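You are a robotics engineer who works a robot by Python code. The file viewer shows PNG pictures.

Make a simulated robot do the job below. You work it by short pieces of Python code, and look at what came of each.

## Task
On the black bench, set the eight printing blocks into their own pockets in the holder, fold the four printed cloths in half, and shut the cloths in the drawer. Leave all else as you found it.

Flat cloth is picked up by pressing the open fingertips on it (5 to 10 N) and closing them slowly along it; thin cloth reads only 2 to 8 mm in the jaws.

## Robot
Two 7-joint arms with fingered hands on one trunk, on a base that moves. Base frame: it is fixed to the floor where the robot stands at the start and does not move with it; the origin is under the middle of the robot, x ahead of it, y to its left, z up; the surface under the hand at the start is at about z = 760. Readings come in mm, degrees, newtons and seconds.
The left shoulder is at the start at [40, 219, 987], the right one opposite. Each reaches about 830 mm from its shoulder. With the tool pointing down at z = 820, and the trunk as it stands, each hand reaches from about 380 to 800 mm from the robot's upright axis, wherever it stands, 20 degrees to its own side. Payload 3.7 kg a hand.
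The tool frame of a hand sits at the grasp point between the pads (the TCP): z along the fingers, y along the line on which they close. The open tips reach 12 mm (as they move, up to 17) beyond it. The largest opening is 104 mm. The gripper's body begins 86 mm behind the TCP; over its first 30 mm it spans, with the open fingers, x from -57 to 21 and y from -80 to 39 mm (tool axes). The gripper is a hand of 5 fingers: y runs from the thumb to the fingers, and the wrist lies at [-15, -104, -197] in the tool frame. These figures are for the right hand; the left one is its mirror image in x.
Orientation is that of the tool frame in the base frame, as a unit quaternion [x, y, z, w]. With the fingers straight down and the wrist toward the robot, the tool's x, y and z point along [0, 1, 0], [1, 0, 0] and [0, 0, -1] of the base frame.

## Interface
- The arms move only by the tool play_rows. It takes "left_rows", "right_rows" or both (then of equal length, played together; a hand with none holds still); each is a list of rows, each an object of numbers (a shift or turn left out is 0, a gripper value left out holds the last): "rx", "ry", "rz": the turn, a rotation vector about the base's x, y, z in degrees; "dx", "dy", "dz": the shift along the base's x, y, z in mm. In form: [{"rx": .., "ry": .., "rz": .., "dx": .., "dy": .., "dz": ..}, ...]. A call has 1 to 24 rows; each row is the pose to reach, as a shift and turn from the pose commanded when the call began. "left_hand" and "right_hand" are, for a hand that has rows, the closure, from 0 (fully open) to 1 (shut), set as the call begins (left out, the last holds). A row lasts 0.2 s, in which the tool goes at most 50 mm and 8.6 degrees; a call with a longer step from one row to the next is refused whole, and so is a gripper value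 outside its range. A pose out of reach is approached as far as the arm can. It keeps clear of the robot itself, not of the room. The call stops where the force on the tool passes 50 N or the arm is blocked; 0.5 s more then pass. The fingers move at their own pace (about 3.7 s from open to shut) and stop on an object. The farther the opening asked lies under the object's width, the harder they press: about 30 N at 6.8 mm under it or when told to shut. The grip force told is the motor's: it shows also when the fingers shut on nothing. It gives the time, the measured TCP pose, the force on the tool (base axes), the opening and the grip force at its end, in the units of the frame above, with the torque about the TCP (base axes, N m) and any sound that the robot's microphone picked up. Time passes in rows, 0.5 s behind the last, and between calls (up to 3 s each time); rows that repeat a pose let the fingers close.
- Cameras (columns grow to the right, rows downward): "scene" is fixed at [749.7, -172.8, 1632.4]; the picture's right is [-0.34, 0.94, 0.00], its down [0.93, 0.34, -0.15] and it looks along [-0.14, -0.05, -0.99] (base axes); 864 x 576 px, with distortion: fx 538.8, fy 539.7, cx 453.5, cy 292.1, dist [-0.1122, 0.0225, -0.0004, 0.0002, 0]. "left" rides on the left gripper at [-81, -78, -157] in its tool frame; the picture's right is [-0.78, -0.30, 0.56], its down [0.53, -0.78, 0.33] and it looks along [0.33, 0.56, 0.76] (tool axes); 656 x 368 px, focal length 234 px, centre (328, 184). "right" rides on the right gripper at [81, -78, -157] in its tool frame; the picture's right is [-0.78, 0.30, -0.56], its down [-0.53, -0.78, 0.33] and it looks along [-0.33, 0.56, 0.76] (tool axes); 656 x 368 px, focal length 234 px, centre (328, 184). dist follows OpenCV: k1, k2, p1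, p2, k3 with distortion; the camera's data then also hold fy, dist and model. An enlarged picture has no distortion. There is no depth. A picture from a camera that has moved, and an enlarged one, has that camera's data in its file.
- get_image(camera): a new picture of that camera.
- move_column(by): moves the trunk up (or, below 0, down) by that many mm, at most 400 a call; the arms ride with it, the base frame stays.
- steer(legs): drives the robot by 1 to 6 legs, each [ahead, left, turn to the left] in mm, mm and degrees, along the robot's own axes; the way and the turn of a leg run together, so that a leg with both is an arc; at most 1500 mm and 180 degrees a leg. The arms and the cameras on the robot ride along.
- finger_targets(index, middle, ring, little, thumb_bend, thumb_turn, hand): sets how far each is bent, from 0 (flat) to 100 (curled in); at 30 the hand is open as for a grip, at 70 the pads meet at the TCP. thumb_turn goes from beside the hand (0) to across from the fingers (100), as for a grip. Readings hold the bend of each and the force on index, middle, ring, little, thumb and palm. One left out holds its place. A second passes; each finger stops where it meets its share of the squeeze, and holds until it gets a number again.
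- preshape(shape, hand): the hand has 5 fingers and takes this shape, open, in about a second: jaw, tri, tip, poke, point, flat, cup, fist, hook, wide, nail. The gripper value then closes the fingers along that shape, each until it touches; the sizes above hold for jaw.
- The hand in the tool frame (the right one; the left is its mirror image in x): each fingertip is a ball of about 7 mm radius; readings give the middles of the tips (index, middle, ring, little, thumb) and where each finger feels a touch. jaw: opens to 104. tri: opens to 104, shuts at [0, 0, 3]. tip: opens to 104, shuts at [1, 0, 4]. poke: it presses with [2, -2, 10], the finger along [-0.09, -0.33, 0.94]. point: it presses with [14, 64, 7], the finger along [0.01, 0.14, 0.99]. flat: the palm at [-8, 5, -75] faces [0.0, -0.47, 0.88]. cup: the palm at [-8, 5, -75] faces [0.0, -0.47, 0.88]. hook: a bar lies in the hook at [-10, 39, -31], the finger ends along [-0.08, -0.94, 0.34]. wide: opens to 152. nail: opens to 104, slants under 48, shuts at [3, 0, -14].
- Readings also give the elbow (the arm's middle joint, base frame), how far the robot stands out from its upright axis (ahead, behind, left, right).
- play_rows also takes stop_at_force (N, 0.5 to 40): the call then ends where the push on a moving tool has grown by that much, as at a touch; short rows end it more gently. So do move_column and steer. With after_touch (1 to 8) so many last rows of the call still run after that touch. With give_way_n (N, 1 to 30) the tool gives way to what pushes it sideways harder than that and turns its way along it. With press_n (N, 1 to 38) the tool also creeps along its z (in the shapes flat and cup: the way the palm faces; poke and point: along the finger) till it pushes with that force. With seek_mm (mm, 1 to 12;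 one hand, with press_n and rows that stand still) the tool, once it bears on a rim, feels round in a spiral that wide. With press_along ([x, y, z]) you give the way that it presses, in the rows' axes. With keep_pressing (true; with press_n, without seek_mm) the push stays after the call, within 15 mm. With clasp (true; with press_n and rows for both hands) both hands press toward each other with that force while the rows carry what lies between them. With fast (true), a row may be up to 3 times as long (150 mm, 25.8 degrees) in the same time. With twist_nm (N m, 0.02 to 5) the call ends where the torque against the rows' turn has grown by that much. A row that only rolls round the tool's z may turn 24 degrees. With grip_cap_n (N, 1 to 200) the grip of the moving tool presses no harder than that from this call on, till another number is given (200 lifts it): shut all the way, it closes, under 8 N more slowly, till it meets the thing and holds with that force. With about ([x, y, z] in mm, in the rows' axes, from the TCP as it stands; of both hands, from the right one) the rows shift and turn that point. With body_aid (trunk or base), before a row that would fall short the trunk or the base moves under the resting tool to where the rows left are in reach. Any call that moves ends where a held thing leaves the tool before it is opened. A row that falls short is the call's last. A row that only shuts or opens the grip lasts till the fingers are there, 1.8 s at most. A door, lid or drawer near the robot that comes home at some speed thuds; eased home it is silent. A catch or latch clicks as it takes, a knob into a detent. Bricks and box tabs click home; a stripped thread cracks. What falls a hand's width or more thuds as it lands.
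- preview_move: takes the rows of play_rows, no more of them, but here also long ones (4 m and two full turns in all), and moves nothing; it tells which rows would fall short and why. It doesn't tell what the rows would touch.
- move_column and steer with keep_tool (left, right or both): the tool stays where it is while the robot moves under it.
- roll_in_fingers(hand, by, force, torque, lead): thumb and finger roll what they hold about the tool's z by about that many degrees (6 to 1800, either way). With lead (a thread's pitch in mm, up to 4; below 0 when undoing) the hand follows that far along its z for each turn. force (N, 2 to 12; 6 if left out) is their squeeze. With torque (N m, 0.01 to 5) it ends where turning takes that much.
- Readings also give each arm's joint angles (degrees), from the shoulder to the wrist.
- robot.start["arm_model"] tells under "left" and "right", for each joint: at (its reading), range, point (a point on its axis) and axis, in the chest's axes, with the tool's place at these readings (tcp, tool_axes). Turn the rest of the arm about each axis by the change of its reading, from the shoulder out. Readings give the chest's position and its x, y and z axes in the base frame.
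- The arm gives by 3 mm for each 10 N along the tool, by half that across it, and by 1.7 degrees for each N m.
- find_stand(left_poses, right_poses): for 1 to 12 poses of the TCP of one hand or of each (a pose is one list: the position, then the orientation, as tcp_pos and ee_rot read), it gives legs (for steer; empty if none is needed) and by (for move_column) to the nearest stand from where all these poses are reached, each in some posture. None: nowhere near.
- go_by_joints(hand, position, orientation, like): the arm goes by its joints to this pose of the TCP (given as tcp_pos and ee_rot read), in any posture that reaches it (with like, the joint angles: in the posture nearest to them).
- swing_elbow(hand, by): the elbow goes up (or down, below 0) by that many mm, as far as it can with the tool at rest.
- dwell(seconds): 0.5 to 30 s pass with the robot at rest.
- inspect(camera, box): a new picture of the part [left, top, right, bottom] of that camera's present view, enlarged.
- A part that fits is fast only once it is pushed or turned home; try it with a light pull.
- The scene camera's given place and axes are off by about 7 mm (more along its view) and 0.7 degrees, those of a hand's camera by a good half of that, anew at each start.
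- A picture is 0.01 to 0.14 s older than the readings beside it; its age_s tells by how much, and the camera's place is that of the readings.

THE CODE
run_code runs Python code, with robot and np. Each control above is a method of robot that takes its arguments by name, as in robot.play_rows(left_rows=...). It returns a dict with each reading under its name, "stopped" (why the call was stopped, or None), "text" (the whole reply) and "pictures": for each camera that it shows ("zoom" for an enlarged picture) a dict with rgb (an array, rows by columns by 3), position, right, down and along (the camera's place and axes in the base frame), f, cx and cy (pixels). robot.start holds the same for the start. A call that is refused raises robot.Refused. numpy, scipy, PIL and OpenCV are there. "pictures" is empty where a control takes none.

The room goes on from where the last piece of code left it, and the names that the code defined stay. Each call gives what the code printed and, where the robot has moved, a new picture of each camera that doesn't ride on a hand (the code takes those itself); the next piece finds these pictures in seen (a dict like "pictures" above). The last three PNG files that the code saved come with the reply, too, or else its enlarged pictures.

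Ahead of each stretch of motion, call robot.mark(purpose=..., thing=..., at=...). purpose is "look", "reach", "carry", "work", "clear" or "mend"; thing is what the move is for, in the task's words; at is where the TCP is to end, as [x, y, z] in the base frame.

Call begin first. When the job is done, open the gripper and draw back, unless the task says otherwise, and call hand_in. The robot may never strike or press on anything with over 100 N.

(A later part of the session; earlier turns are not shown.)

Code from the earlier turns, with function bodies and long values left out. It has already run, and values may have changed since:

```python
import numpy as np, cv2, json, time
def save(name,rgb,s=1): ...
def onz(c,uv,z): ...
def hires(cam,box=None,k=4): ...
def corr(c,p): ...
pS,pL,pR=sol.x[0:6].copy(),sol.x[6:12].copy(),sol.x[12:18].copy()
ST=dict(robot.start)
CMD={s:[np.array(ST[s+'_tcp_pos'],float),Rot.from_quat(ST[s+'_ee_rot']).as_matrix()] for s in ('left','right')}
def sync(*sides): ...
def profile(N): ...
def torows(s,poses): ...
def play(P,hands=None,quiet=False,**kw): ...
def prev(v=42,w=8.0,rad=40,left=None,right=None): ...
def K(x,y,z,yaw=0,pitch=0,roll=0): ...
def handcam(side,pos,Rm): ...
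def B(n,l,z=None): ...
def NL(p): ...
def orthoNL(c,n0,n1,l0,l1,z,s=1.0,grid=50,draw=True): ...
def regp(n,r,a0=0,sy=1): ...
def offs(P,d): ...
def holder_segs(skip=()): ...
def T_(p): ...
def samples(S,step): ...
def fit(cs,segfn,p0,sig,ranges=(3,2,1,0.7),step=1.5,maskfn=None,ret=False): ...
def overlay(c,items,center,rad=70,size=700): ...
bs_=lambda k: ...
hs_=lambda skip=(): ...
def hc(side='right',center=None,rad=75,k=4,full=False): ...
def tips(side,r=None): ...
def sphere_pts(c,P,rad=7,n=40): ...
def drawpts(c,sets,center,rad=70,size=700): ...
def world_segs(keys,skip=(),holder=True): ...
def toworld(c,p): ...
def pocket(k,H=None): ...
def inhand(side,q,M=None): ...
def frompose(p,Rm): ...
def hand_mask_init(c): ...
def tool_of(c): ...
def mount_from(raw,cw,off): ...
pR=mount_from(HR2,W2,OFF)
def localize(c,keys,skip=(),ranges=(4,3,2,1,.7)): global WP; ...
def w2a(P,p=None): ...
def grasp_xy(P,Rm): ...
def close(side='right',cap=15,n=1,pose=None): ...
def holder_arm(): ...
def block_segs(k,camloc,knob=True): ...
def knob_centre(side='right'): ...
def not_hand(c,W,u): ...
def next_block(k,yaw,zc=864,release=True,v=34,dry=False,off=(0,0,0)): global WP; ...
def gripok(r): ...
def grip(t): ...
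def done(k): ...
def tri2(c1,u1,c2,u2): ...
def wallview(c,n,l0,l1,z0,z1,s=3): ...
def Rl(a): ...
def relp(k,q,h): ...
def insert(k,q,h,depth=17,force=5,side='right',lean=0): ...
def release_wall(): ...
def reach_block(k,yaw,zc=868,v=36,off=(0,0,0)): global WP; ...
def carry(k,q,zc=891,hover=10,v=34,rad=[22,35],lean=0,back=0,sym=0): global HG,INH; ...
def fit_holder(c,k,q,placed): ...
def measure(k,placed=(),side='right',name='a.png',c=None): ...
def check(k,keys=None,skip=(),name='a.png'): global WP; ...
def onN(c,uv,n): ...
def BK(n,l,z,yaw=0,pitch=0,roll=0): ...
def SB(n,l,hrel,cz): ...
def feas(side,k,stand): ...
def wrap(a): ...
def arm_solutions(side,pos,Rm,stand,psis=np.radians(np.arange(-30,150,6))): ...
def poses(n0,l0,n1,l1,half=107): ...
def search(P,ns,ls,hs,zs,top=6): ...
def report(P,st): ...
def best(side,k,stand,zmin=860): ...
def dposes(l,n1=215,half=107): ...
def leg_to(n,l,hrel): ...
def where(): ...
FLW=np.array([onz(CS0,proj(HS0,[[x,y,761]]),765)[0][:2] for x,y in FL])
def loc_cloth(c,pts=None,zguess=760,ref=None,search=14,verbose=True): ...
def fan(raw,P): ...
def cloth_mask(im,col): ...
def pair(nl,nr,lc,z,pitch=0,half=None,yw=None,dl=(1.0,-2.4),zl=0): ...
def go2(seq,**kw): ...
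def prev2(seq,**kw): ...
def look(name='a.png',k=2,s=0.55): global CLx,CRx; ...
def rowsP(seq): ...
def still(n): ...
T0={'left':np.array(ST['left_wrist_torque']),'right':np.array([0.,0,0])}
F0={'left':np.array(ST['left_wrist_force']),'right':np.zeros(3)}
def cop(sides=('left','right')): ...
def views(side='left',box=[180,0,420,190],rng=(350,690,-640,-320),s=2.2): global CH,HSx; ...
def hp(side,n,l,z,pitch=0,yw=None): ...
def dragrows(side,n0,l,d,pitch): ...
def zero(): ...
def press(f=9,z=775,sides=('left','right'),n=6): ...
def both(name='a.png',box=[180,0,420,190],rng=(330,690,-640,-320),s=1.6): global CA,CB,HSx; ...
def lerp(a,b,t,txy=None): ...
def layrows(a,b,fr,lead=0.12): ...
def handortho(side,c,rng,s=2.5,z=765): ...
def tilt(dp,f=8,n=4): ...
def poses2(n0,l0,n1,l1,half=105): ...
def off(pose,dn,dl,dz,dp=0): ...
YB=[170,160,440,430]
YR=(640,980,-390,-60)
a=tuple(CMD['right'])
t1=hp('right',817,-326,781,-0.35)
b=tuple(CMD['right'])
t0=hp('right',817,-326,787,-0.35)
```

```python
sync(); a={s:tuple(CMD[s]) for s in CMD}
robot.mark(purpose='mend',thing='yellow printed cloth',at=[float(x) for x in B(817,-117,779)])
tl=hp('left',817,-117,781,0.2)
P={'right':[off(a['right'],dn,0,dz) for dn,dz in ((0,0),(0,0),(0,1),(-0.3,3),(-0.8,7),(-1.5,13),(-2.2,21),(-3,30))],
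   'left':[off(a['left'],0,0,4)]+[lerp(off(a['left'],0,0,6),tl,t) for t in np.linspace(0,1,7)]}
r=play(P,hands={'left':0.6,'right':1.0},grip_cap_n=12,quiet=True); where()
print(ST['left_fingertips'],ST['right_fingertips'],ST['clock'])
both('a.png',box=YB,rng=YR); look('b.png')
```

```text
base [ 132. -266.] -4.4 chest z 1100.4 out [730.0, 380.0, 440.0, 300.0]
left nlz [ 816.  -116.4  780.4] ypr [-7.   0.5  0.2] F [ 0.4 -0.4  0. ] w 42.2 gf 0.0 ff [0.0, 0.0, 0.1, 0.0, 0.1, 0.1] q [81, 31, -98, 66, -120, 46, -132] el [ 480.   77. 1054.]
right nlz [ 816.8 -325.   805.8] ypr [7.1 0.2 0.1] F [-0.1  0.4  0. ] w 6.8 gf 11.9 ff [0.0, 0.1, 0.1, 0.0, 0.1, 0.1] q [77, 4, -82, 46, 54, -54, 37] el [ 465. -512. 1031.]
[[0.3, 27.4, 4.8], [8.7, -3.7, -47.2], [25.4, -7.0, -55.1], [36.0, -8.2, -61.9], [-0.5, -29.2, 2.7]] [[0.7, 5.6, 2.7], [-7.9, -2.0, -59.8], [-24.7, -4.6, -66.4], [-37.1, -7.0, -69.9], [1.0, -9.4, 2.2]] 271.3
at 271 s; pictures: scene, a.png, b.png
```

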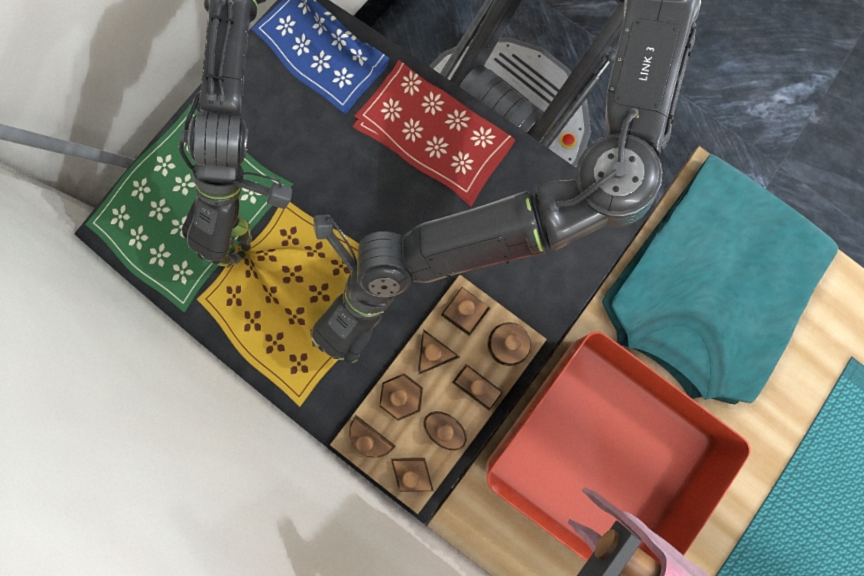

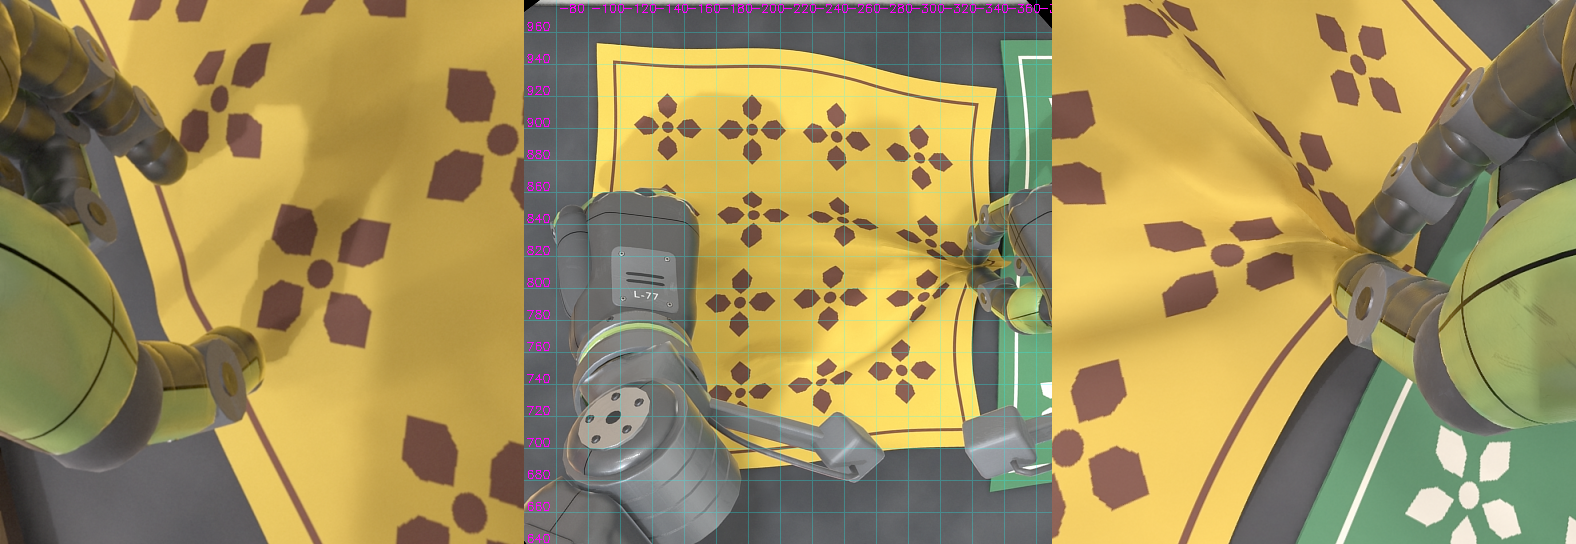

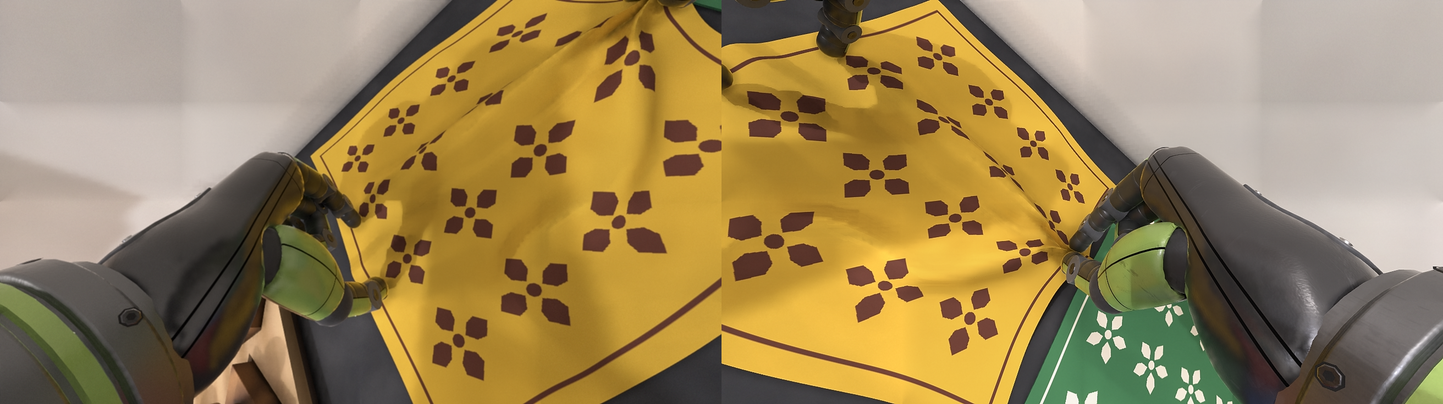

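```python
F0['left']=np.array(ST['left_wrist_force']); T0['left']=np.array(ST['left_wrist_torque'])
robot.mark(purpose='work',thing='yellow printed cloth',at=[float(x) for x in B(818.5,-117.5,775)])
t1=hp('left',818.5,-117.5,774.5,0.2)
r=play({'left':[lerp(tuple(CMD['left']),t1,0.5,1)]+[t1]*4},press_n=9.5,quiet=True); where(); cop(('left',))
print(ST['left_fingertips'],ST['clock'])
both('a.png',box=YB,rng=YR)
```

```text
base [ 132. -266.] -4.4 chest z 1100.3 out [730.0, 380.0, 430.0, 300.0]
left nlz [ 818.1 -117.7  775. ] ypr [-7.   0.5  0.1] F [-2.   1.1 10.6] w 42.8 gf 0.1 ff [0.0, 0.1, 0.0, 0.0, 0.0, 0.0] q [80, 30, -98, 64, -120, 45, -133] el [ 482.   71. 1050.]
right nlz [ 816.3 -325.3  805.9] ypr [7.1 0.3 0. ] F [ 0.1  0.4 -0.4] w 6.8 gf 12.0 ff [0.1, 0.0, 0.0, 0.0, 0.0, 0.0] q [77, 4, -82, 45, 54, -54, 37] el [ 465. -511. 1031.]
left F [-1.9  2.1 10.6] T [0.09 0.22 0.01] centre of pressure n,l [-22.   2.]
[[0.3, 27.4, 4.8], [8.7, -3.7, -47.2], [25.4, -7.0, -55.1], [36.0, -8.2, -61.9], [0.7, -30.8, 3.0]] 272.8
at 273 s; pictures: scene, a.png
```

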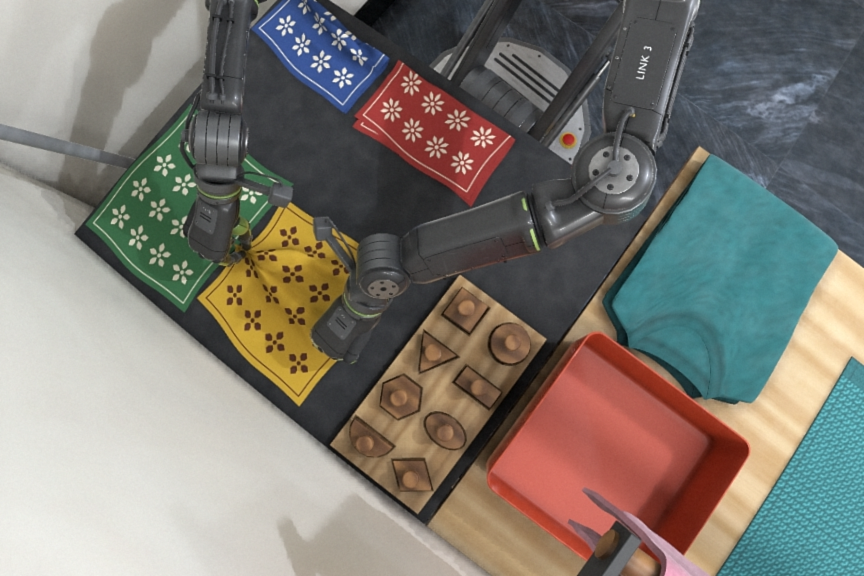

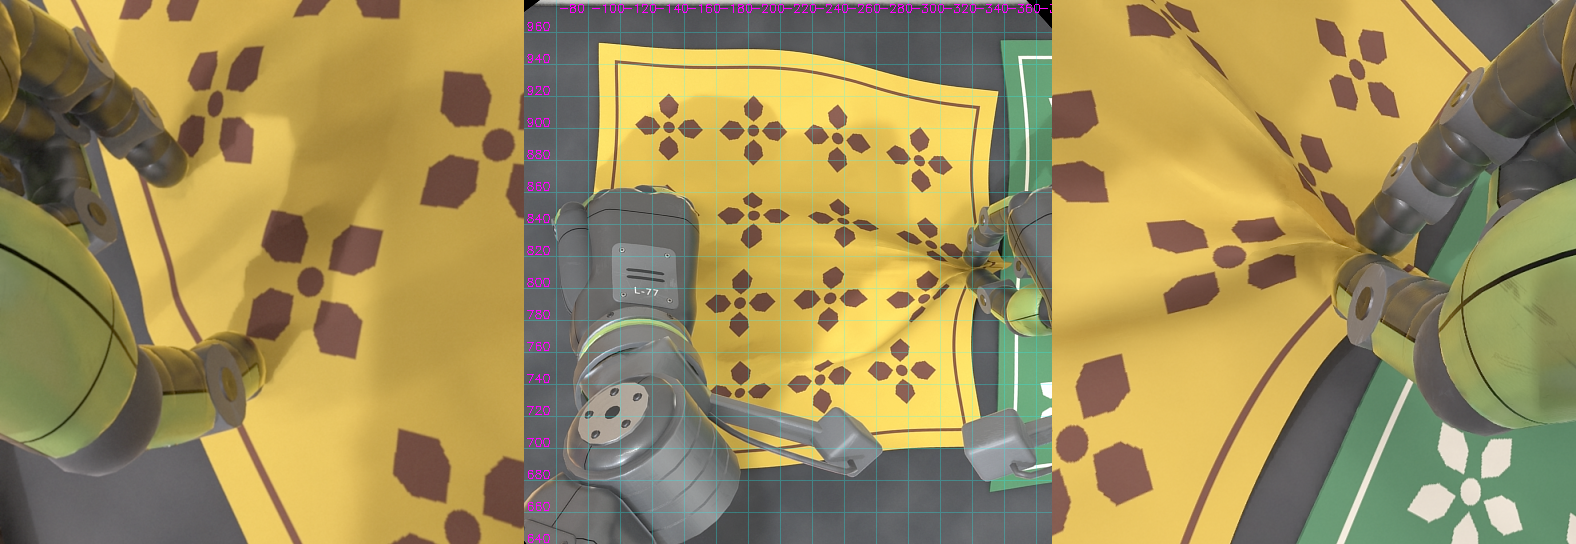

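```python
p,Rm=CMD['left']
r=play({'left':[(p.copy(),Rl(-0.3)@Rm)]*6},hands={'left':1.0},press_n=9.5,grip_cap_n=7,quiet=True); where(); cop(('left',))
print(ST['left_fingertips'],ST['clock'])
both('a.png',box=YB,rng=YR)
```

```text
base [ 132. -266.] -4.4 chest z 1100.4 out [730.0, 380.0, 430.0, 300.0]
left nlz [ 817.  -118.7  773.9] ypr [-7.1  0.  -0.2] F [-4.4 -0.   9.5] w 27.2 gf 7.0 ff [0.0, 0.0, 0.1, 0.0, 0.1, 0.0] q [80, 30, -98, 63, -118, 45, -134] el [ 481.   70. 1050.]
right nlz [ 816.1 -325.6  806.3] ypr [7.1 0.3 0. ] F [-0.3  0.4 -0.2] w 6.8 gf 12.1 ff [0.1, 0.0, 0.0, 0.1, 0.1, 0.0] q [77, 4, -82, 45, 54, -54, 37] el [ 465. -511. 1031.]
left F [-4.5  1.8  9.5] T [0.12 0.19 0.03] centre of pressure n,l [-22.   6.]
[[-2.2, 9.3, 1.6], [8.8, -3.3, -52.8], [25.4, -7.7, -60.8], [35.9, -6.4, -64.9], [-0.1, -23.0, 1.3]] 274.5
at 274 s; pictures: scene, a.png
```

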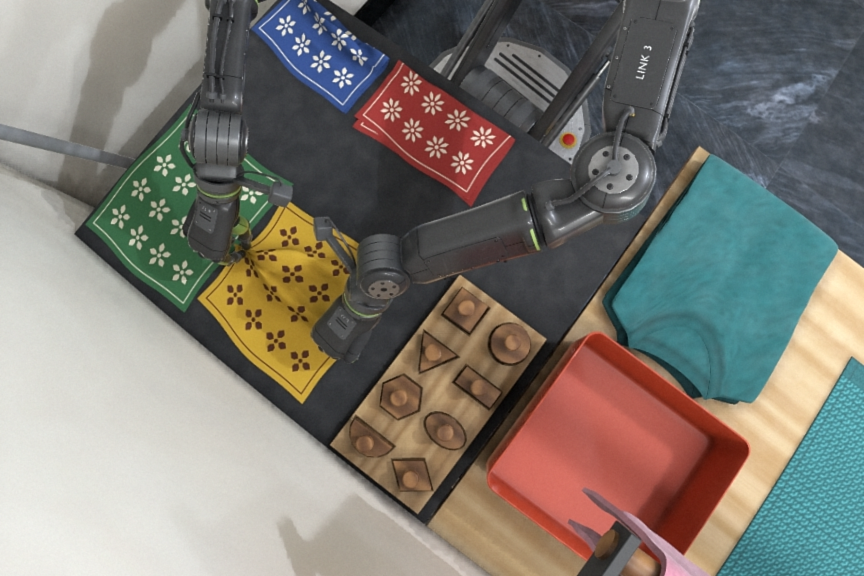

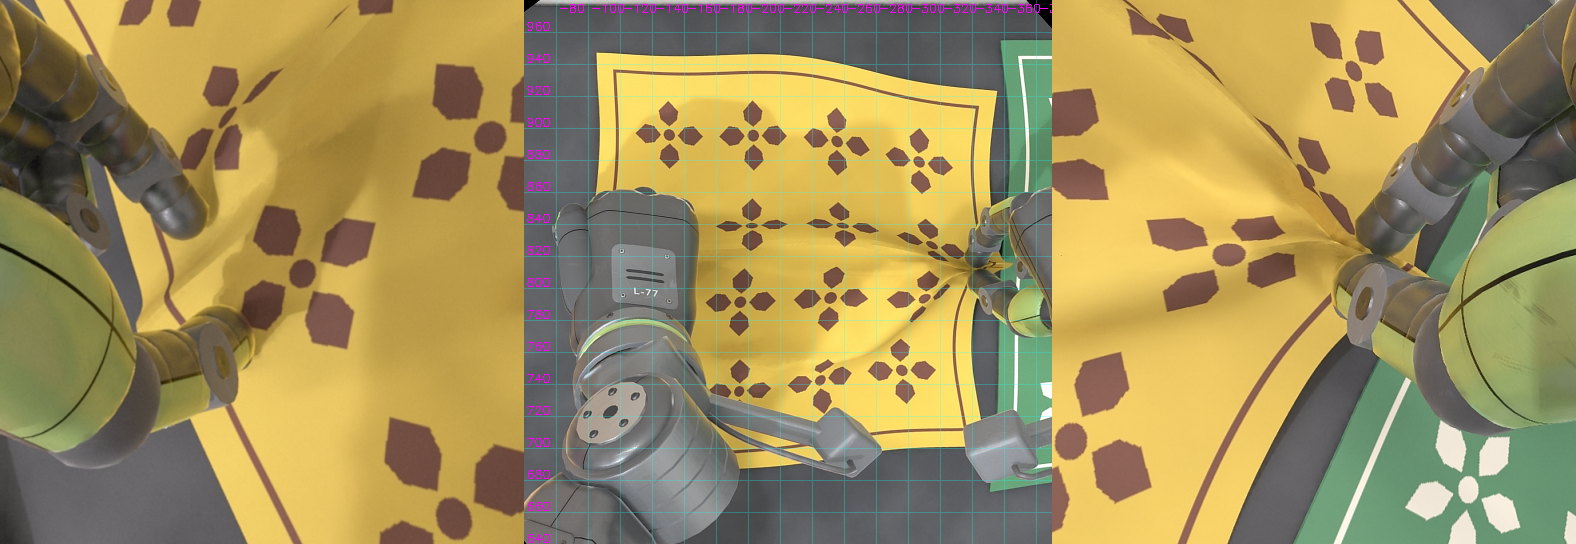

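```python
p,Rm=CMD['left']
r=play({'left':[(p.copy(),Rl(-0.7)@Rm)]*6},hands={'left':1.0},press_n=9,grip_cap_n=7.5,quiet=True); where(); cop(('left',))
print(ST['left_fingertips'],ST['clock'])
both('a.png',box=YB,rng=YR)
```

```text
base [ 132. -266.] -4.4 chest z 1100.2 out [730.0, 380.0, 430.0, 300.0]
left nlz [ 817.1 -119.   774.1] ypr [-7.1 -1.   0.1] F [-0.  -0.6  1.9] w 10.8 gf 7.8 ff [0.0, 0.0, 0.0, 0.0, 0.1, 0.0] q [81, 30, -98, 63, -117, 46, -135] el [ 482.   69. 1051.]
right nlz [ 817.1 -325.   805.6] ypr [7.1 0.2 0.1] F [-0.4  0.3 -0.1] w 6.8 gf 12.2 ff [0.0, 0.1, 0.0, 0.1, 0.1, 0.1] q [77, 4, -82, 46, 54, -54, 37] el [ 465. -512. 1031.]
STOPPED stopped in row 5 (left hand): the held thing left the tool; the commanded pose is now the measured one
left F [-0.5 -0.1  1.9] T [ 0.01 -0.01  0.02] centre of pressure n,l [1. 7.]
[[-2.4, 2.3, 2.1], [7.9, -2.5, -58.9], [25.1, -3.8, -66.2], [37.1, -5.8, -69.8], [-0.3, -12.1, 1.2]] 275.9
at 276 s; pictures: scene, a.png
```

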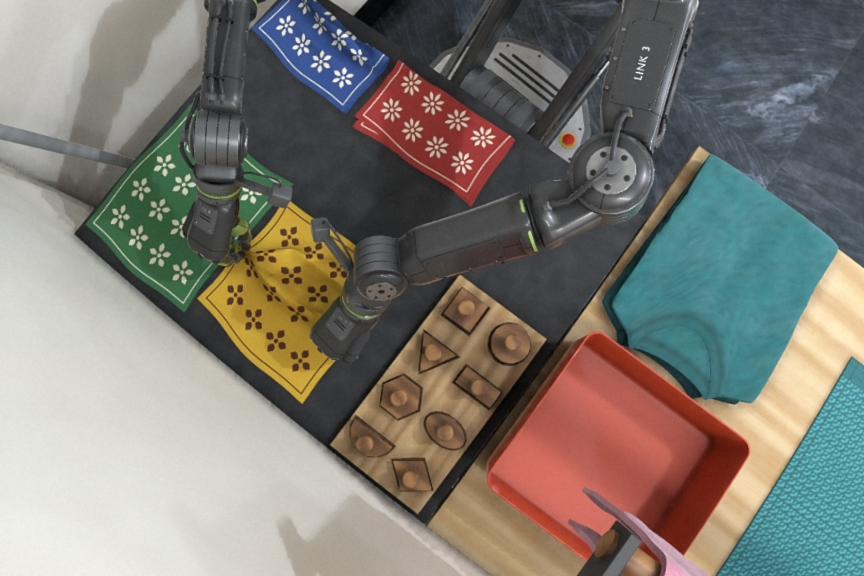

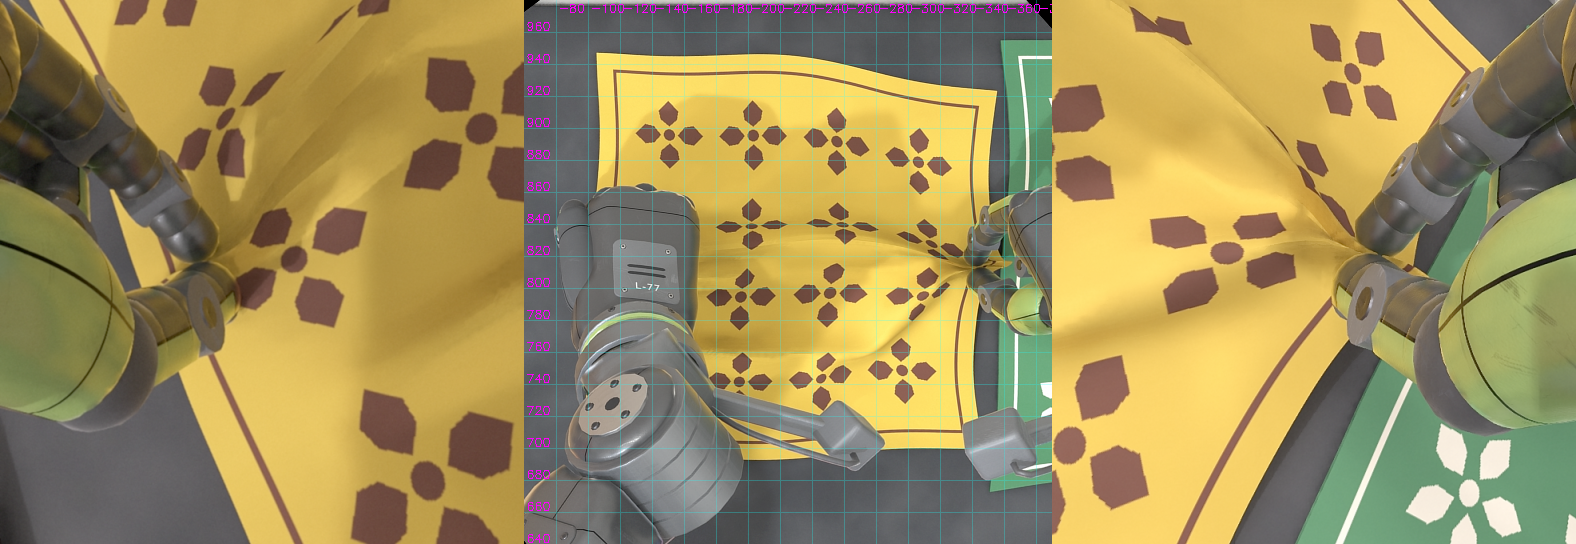

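```python
sync(); a={s:tuple(CMD[s]) for s in CMD}
robot.mark(purpose='work',thing='yellow printed cloth',at=[float(x) for x in off(a['left'],0,2,32)[0]])
P={'left':[off(a['left'],0,dl,dz,dp) for dl,dz,dp in ((0,0,0),(0,0,0),(0,1,0),(0,3,0.2),(0.3,7,0.4),(0.8,13,0.7),(1.5,21,1),(2,32,1.2))]}
r=play(P,hands={'left':1.0},grip_cap_n=12,quiet=True); where()
print(ST['left_fingertips'],ST['right_fingertips'],ST['clock'])
both('a.png',box=YB,rng=YR); look('b.png')
```

```text
base [ 132. -266.] -4.4 chest z 1100.2 out [730.0, 380.0, 440.0, 300.0]
left nlz [ 817.  -116.4  797.6] ypr [-7.1  0.   0.3] F [ 0.2 -0.3 -0.2] w 0.0 gf 4.3 ff [0.1, 0.1, 0.0, 0.0, 0.1, 0.1] q [83, 31, -98, 66, -118, 48, -134] el [ 480.   78. 1063.]
right nlz [ 816.9 -325.   805.8] ypr [7.1 0.2 0.1] F [-0.3  0.3 -0.2] w 6.8 gf 11.7 ff [0.0, 0.0, 0.0, 0.0, 0.0, 0.1] q [77, 4, -82, 46, 54, -54, 37] el [ 465. -512. 1031.]
STOPPED stopped in row 8 (left hand): the held thing left the tool; the commanded pose is now the measured one
[[-2.6, 0.0, 3.1], [7.9, -4.1, -48.6], [24.6, -7.3, -57.6], [36.0, -9.1, -63.0], [5.6, -5.5, 2.0]] [[0.7, 5.6, 2.7], [-7.9, -2.0, -59.8], [-24.7, -4.6, -66.4], [-37.1, -7.0, -69.9], [1.0, -9.4, 2.2]] 278.0
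at 278 s; pictures: scene, a.png, b.png
```

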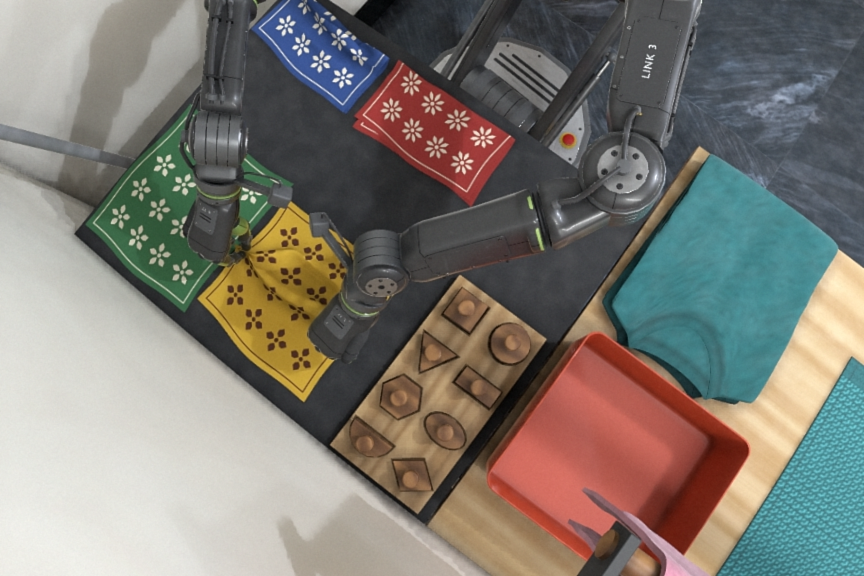

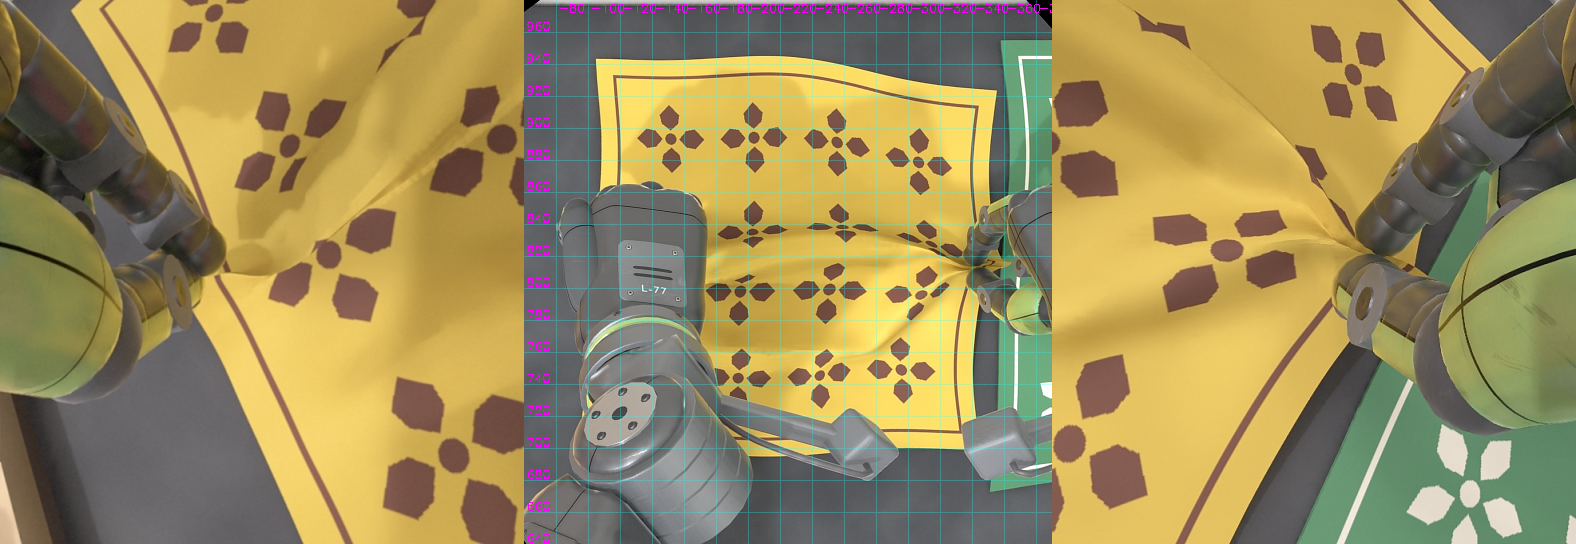

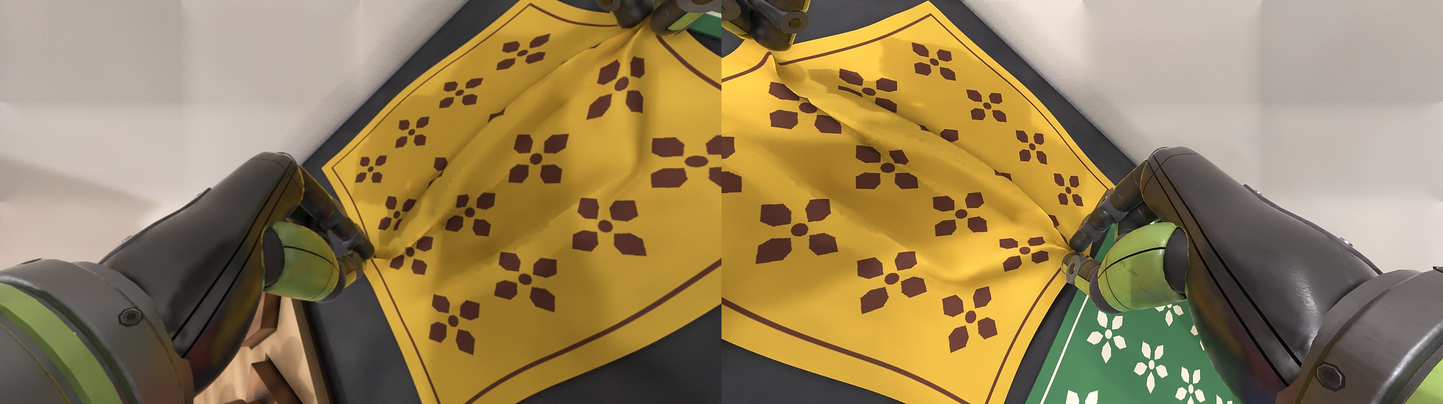

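```python
CA=corr(hires('left',[300,170,420,290],6),pL); CB=corr(hires('right',[0,10,160,130],5),pR)
print(CA['rgb'].shape,CB['rgb'].shape)
save('a.png',np.hstack([cv2.resize(CA['rgb'],(720,720)),cv2.resize(CB['rgb'],(960,720))]))
```

```text
(722, 726, 3) (602, 800, 3)
at 278 s; pictures: a.png
```

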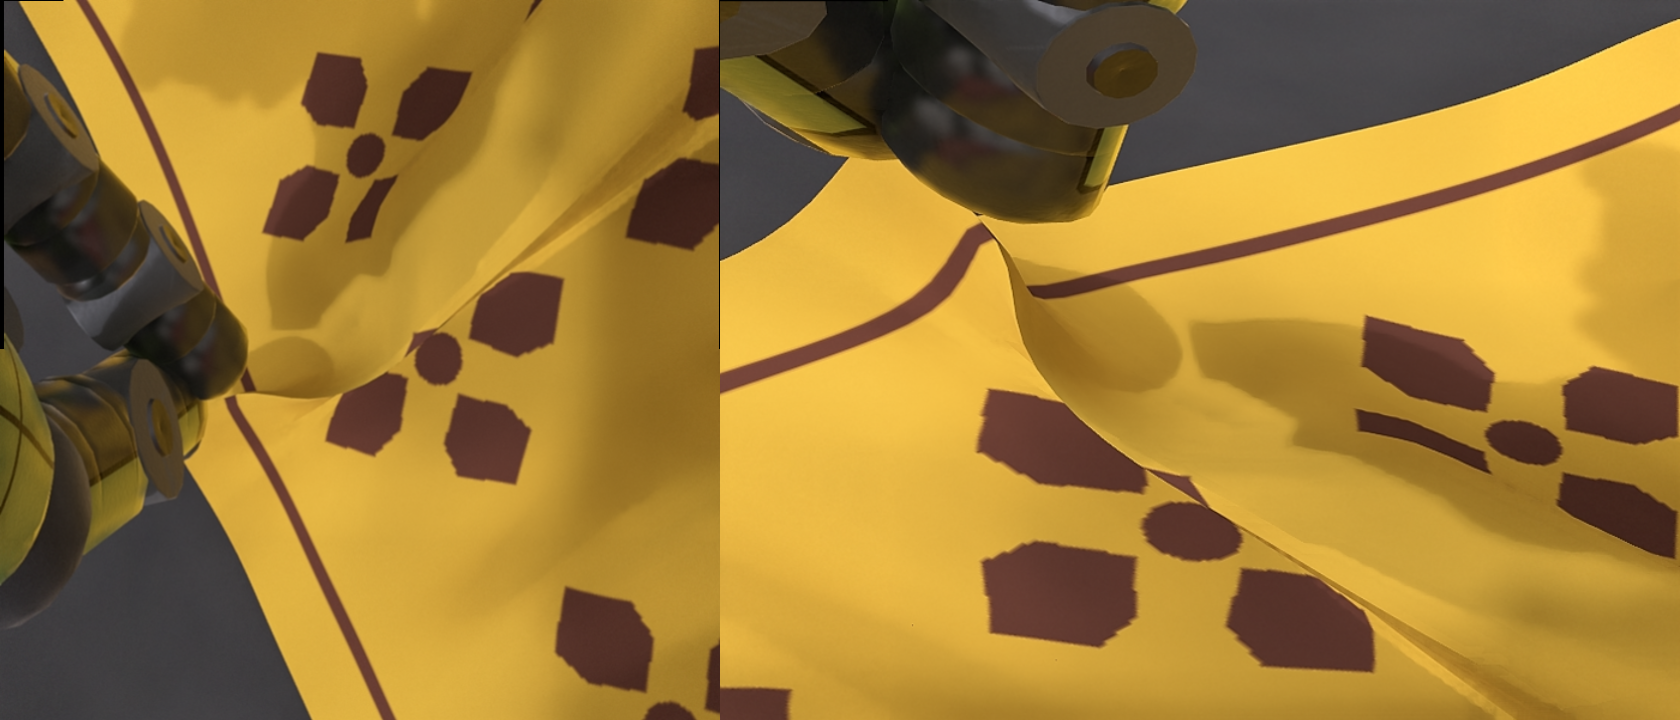

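```python
def t2(u1,u2):
    u1=np.array(u1)*np.array([726/720,722/720]); u2=(np.array(u2)-[720,0])*np.array([800/960,602/720])
    X,e=tri2(CA,u1,CB,u2); return np.r_[NL(X),X[2]].round(1),round(e,1)
print('near flower',t2((439,359),(1192,531)))
print('far flower',t2((365,155),(1523,442)))
print('crest line',t2((231,398),(985,229)))
print('near petal left tip',t2((326,440),(989,390)))
print('far petal left tip',t2((263,232),(1367,317)))
print('line near bench',[NL(p).round() for p in onz(CA,[[390,715],[300,520],[250,390],[170,180],[85,5]],760)])
print(np.r_[NL(FLW[4]),NL(FLW[8])])
```

```text
near flower (array([ 808.3, -134.6,  753.7]), np.float64(0.1))
far flower (array([ 844.1, -142.1,  753.1]), np.float64(0.3))
crest line (array([ 817.6, -107. ,  767.3]), np.float64(0.2))
near petal left tip (array([ 808.3, -112.6,  754.3]), np.float64(0.6))
far petal left tip (array([ 845.3, -119.7,  752.4]), np.float64(0.4))
line near bench [array([ 770., -103.]), array([ 799., -105.]), array([ 821., -107.]), array([ 861., -112.]), array([ 905., -113.])]
[ 847.56153172 -142.99180188  788.83964813 -138.04374224]
at 278 s; pictures: none, as the robot has not moved
```

```python
sync('left'); a=tuple(CMD['left'])
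robot.mark(purpose='mend',thing='yellow printed cloth',at=[float(x) for x in B(826,-118,775)])
t0=hp('left',826,-118,795,-0.2); t1=hp('left',826,-118,780,-0.2)
r=play({'left':[lerp(a,t0,0.3),lerp(a,t0,0.7),t0,lerp(t0,t1,0.3),lerp(t0,t1,0.7),t1]},hands={'left':0.71},quiet=True); where()
F0['left']=np.array(ST['left_wrist_force']); T0['left']=np.array(ST['left_wrist_torque'])
print(ST['left_fingertips'],ST['clock'])
both('a.png',box=YB,rng=YR)
```

```text
base [ 132. -266.] -4.4 chest z 1100.2 out [730.0, 380.0, 420.0, 300.0]
left nlz [ 826.1 -118.7  780.1] ypr [-7.1 -0.1  0.2] F [ 0.1 -0.3  0.2] w 31.5 gf 0.1 ff [0.0, 0.0, 0.0, 0.0, 0.0, 0.0] q [81, 29, -98, 61, -117, 46, -136] el [ 485.   65. 1053.]
right nlz [ 816.9 -325.   805.7] ypr [7.1 0.2 0.1] F [-0.3  0.2 -0.1] w 6.8 gf 12.3 ff [0.0, 0.0, 0.0, 0.0, 0.0, 0.0] q [77, 4, -82, 46, 54, -54, 37] el [ 465. -512. 1031.]
[[-0.1, 22.7, 4.0], [7.9, -4.5, -47.5], [25.4, -6.7, -54.5], [36.7, -7.9, -61.9], [0.3, -23.2, 2.9]] 279.7
at 280 s; pictures: scene, a.png
```

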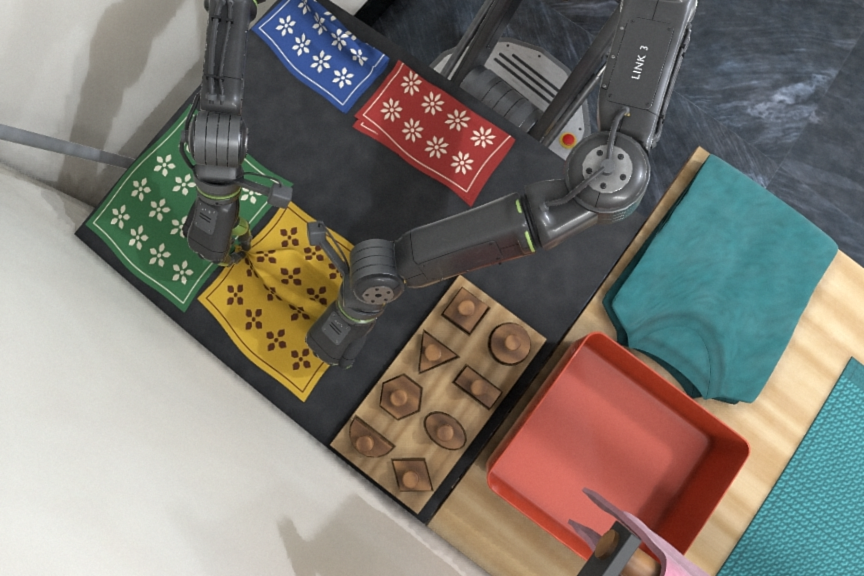

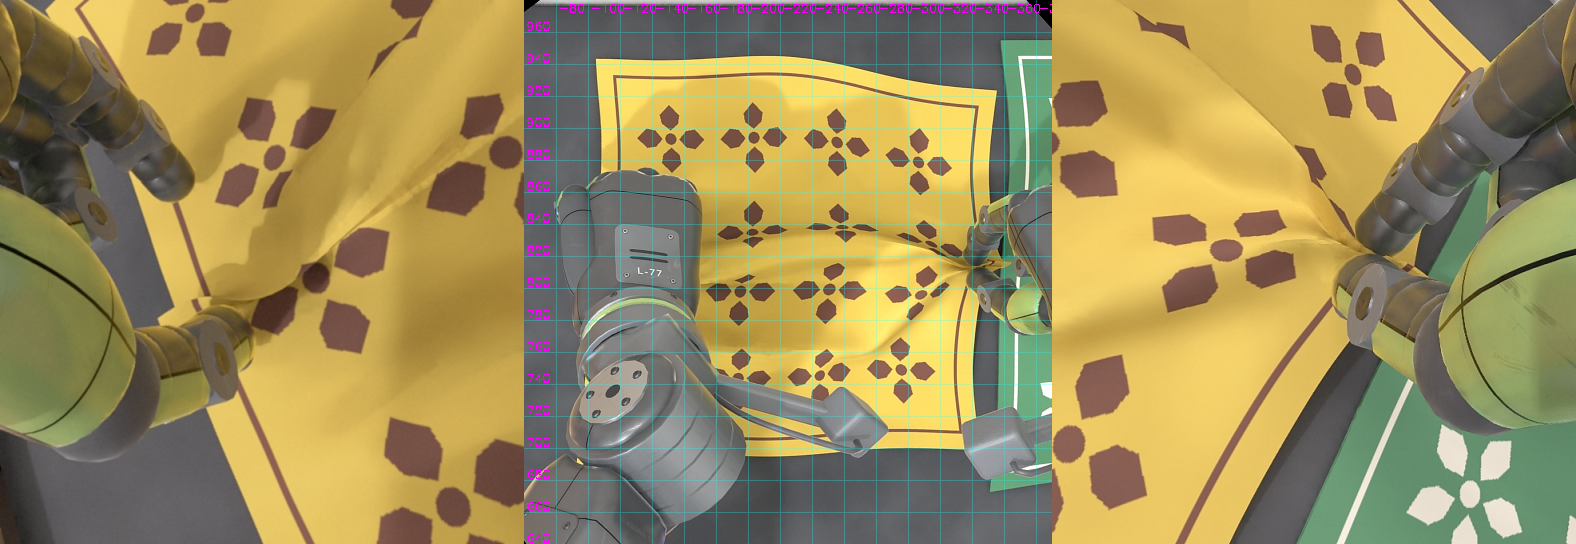

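```python
t1=hp('left',826,-119,774.5,-0.2)
r=play({'left':[lerp(tuple(CMD['left']),t1,0.5,1)]+[t1]*4},press_n=9,quiet=True); where(); cp=cop(('left',))
print(ST['left_fingertips'],ST['clock'])
```

```text
base [ 132. -266.] -4.4 chest z 1100.5 out [730.0, 380.0, 420.0, 300.0]
left nlz [ 827.4 -118.9  775.3] ypr [-7.1  0.1 -0.1] F [-0.4  1.3 10.1] w 27.9 gf 0.0 ff [0.1, 0.0, 0.0, 0.1, 0.0, 0.0] q [80, 28, -97, 60, -117, 45, -137] el [ 484.   62. 1049.]
right nlz [ 816.1 -325.1  806.2] ypr [7.1 0.3 0. ] F [-0.2  0.3 -0.2] w 6.8 gf 12.0 ff [0.1, 0.0, 0.0, 0.0, 0.0, 0.0] q [77, 4, -82, 45, 54, -54, 37] el [ 465. -511. 1031.]
left F [0.  1.7 9.9] T [-0.04 -0.05  0.01] centre of pressure n,l [ 6. -2.]
[[-0.1, 21.2, 3.7], [7.7, -4.0, -48.0], [25.4, -6.7, -54.5], [36.7, -7.9, -61.9], [0.3, -23.2, 2.9]] 281.1
at 281 s; pictures: scene
```

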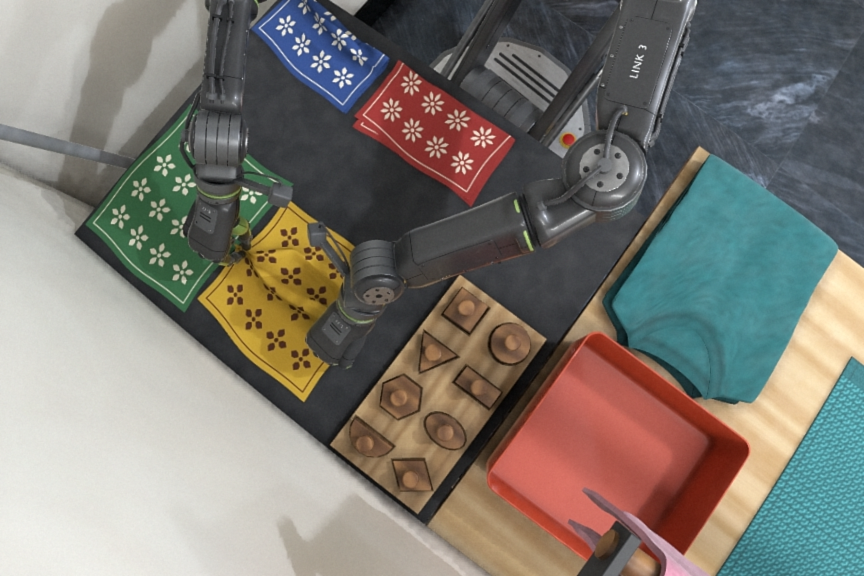

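```python
robot.mark(purpose='work',thing='yellow printed cloth',at=[float(x) for x in B(826,-118,775)])
p,Rm=CMD['left']
r=play({'left':[(p.copy(),Rl(d)@Rm) for d in (-0.4,-0.7,-0.9,-1.0,-1.0,-1.0,-1.0)]},hands={'left':1.0},press_n=9,grip_cap_n=7.5,quiet=True); where(); cop(('left',))
print(ST['left_fingertips'],ST['clock'])
both('a.png',box=YB,rng=YR)
```

```text
base [ 132. -266.] -4.4 chest z 1100.4 out [730.0, 380.0, 420.0, 300.0]
left nlz [ 827.3 -119.3  773.4] ypr [-7.  -0.7 -0.2] F [ 0.2 -0.4  6.8] w 11.0 gf 7.1 ff [0.0, 0.1, 0.0, 0.1, 0.1, 0.1] q [80, 28, -97, 58, -115, 45, -138] el [ 485.   59. 1048.]
right nlz [ 816.2 -325.2  806.3] ypr [7.1 0.3 0. ] F [-0.2  0.7 -0.3] w 6.8 gf 12.0 ff [0.0, 0.0, 0.0, 0.0, 0.1, 0.0] q [77, 4, -82, 45, 54, -54, 37] el [ 465. -511. 1031.]
left F [ 0.1 -0.2  6.6] T [ 0.01 -0.02  0.03] centre of pressure n,l [2. 3.]
[[-2.2, 6.1, 2.1], [7.9, -3.2, -57.9], [25.5, -6.5, -64.5], [37.3, -5.9, -69.8], [0.1, -6.4, 1.4]] 283.0
at 283 s; pictures: scene, a.png
```

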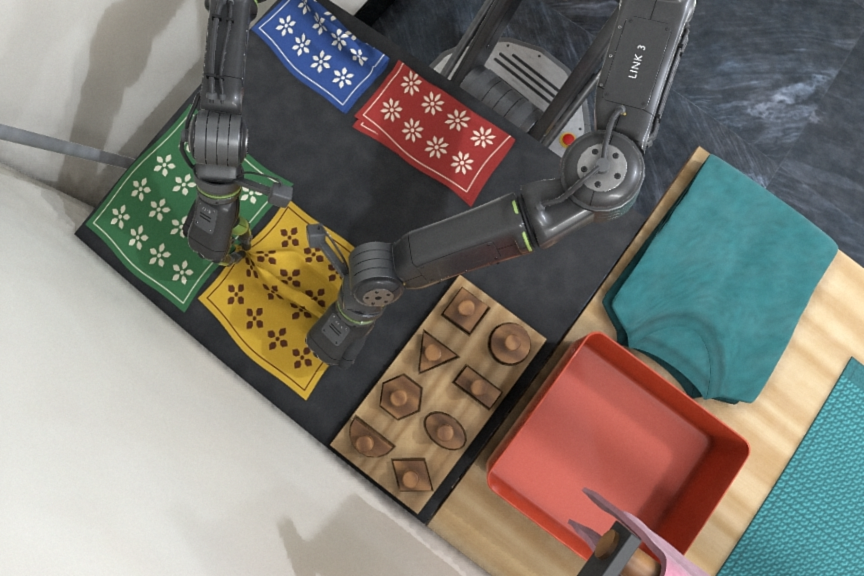

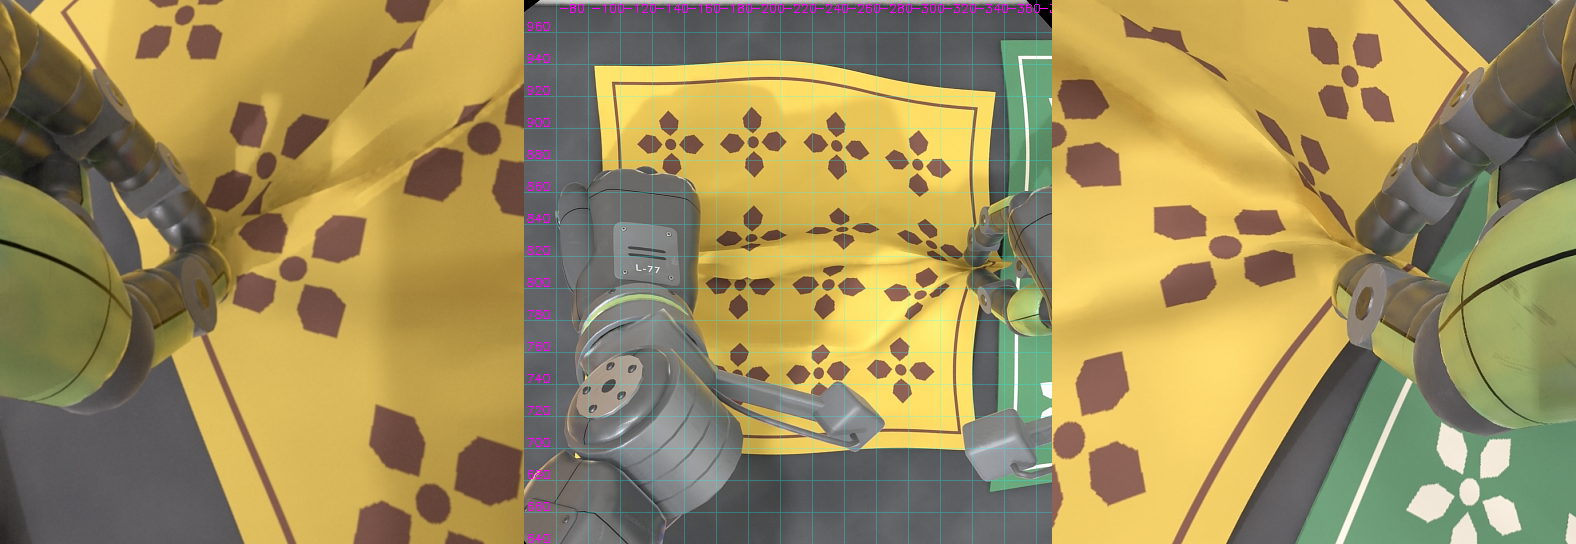

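```python
CA=corr(hires('left',[300,170,420,290],6),pL); CB=corr(hires('right',[30,10,150,110],6),pR)
save('a.png',(np.hstack([cv2.resize(CA['rgb'],(720,720)),cv2.resize(CB['rgb'],(864,720))])/255.)**0.7*255)
```

```text
at 283 s; pictures: a.png
```

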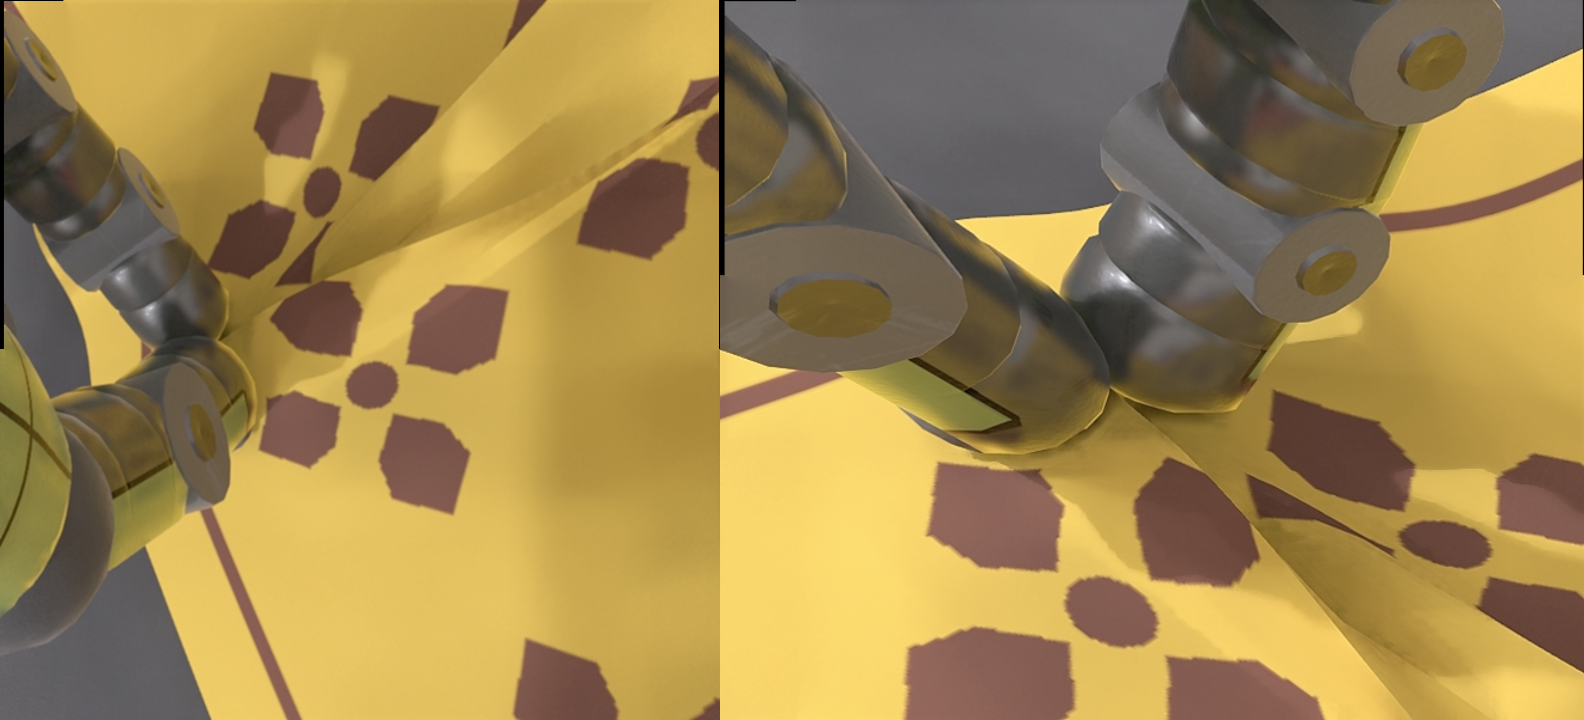

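```python
sync('right'); a=tuple(CMD['right'])
t1=hp('right',820,-313,862,0.2)
prev(right=[t1])
robot.mark(purpose='mend',thing='yellow printed cloth',at=[float(x) for x in t1[0]])
r=play({'right':[lerp(a,t1,t,t**1.4) for t in profile(5)]},quiet=True); where()
both('a.png',box=YB,rng=YR); look('b.png')
```

```text
2 rows: every row is in reach
right fingertips at the last pose, as now bent (base frame): [[697.0, -543.0, 859.0], [687.0, -550.0, 921.0], [681.0, -566.0, 928.0], [678.0, -578.0, 932.0], [682.0, -540.0, 860.0]]
base [ 132. -266.] -4.4 chest z 1100.4 out [730.0, 380.0, 420.0, 290.0]
left nlz [ 827.4 -119.3  773.3] ypr [-7.  -0.8 -0.2] F [-0.3 -0.1  7.4] w 11.6 gf 7.0 ff [0.1, 0.0, 0.0, 0.0, 0.0, 0.0] q [80, 28, -97, 58, -115, 45, -138] el [ 485.   59. 1048.]
right nlz [ 820.6 -312.5  861.8] ypr [7.  0.2 0.1] F [-0.1  1.6 -0.8] w 6.8 gf 12.2 ff [0.1, 0.0, 0.1, 0.0, 0.1, 0.0] q [82, 2, -79, 45, 56, -60, 36] el [ 471. -503. 1058.]
at 285 s; pictures: scene, a.png, b.png
```

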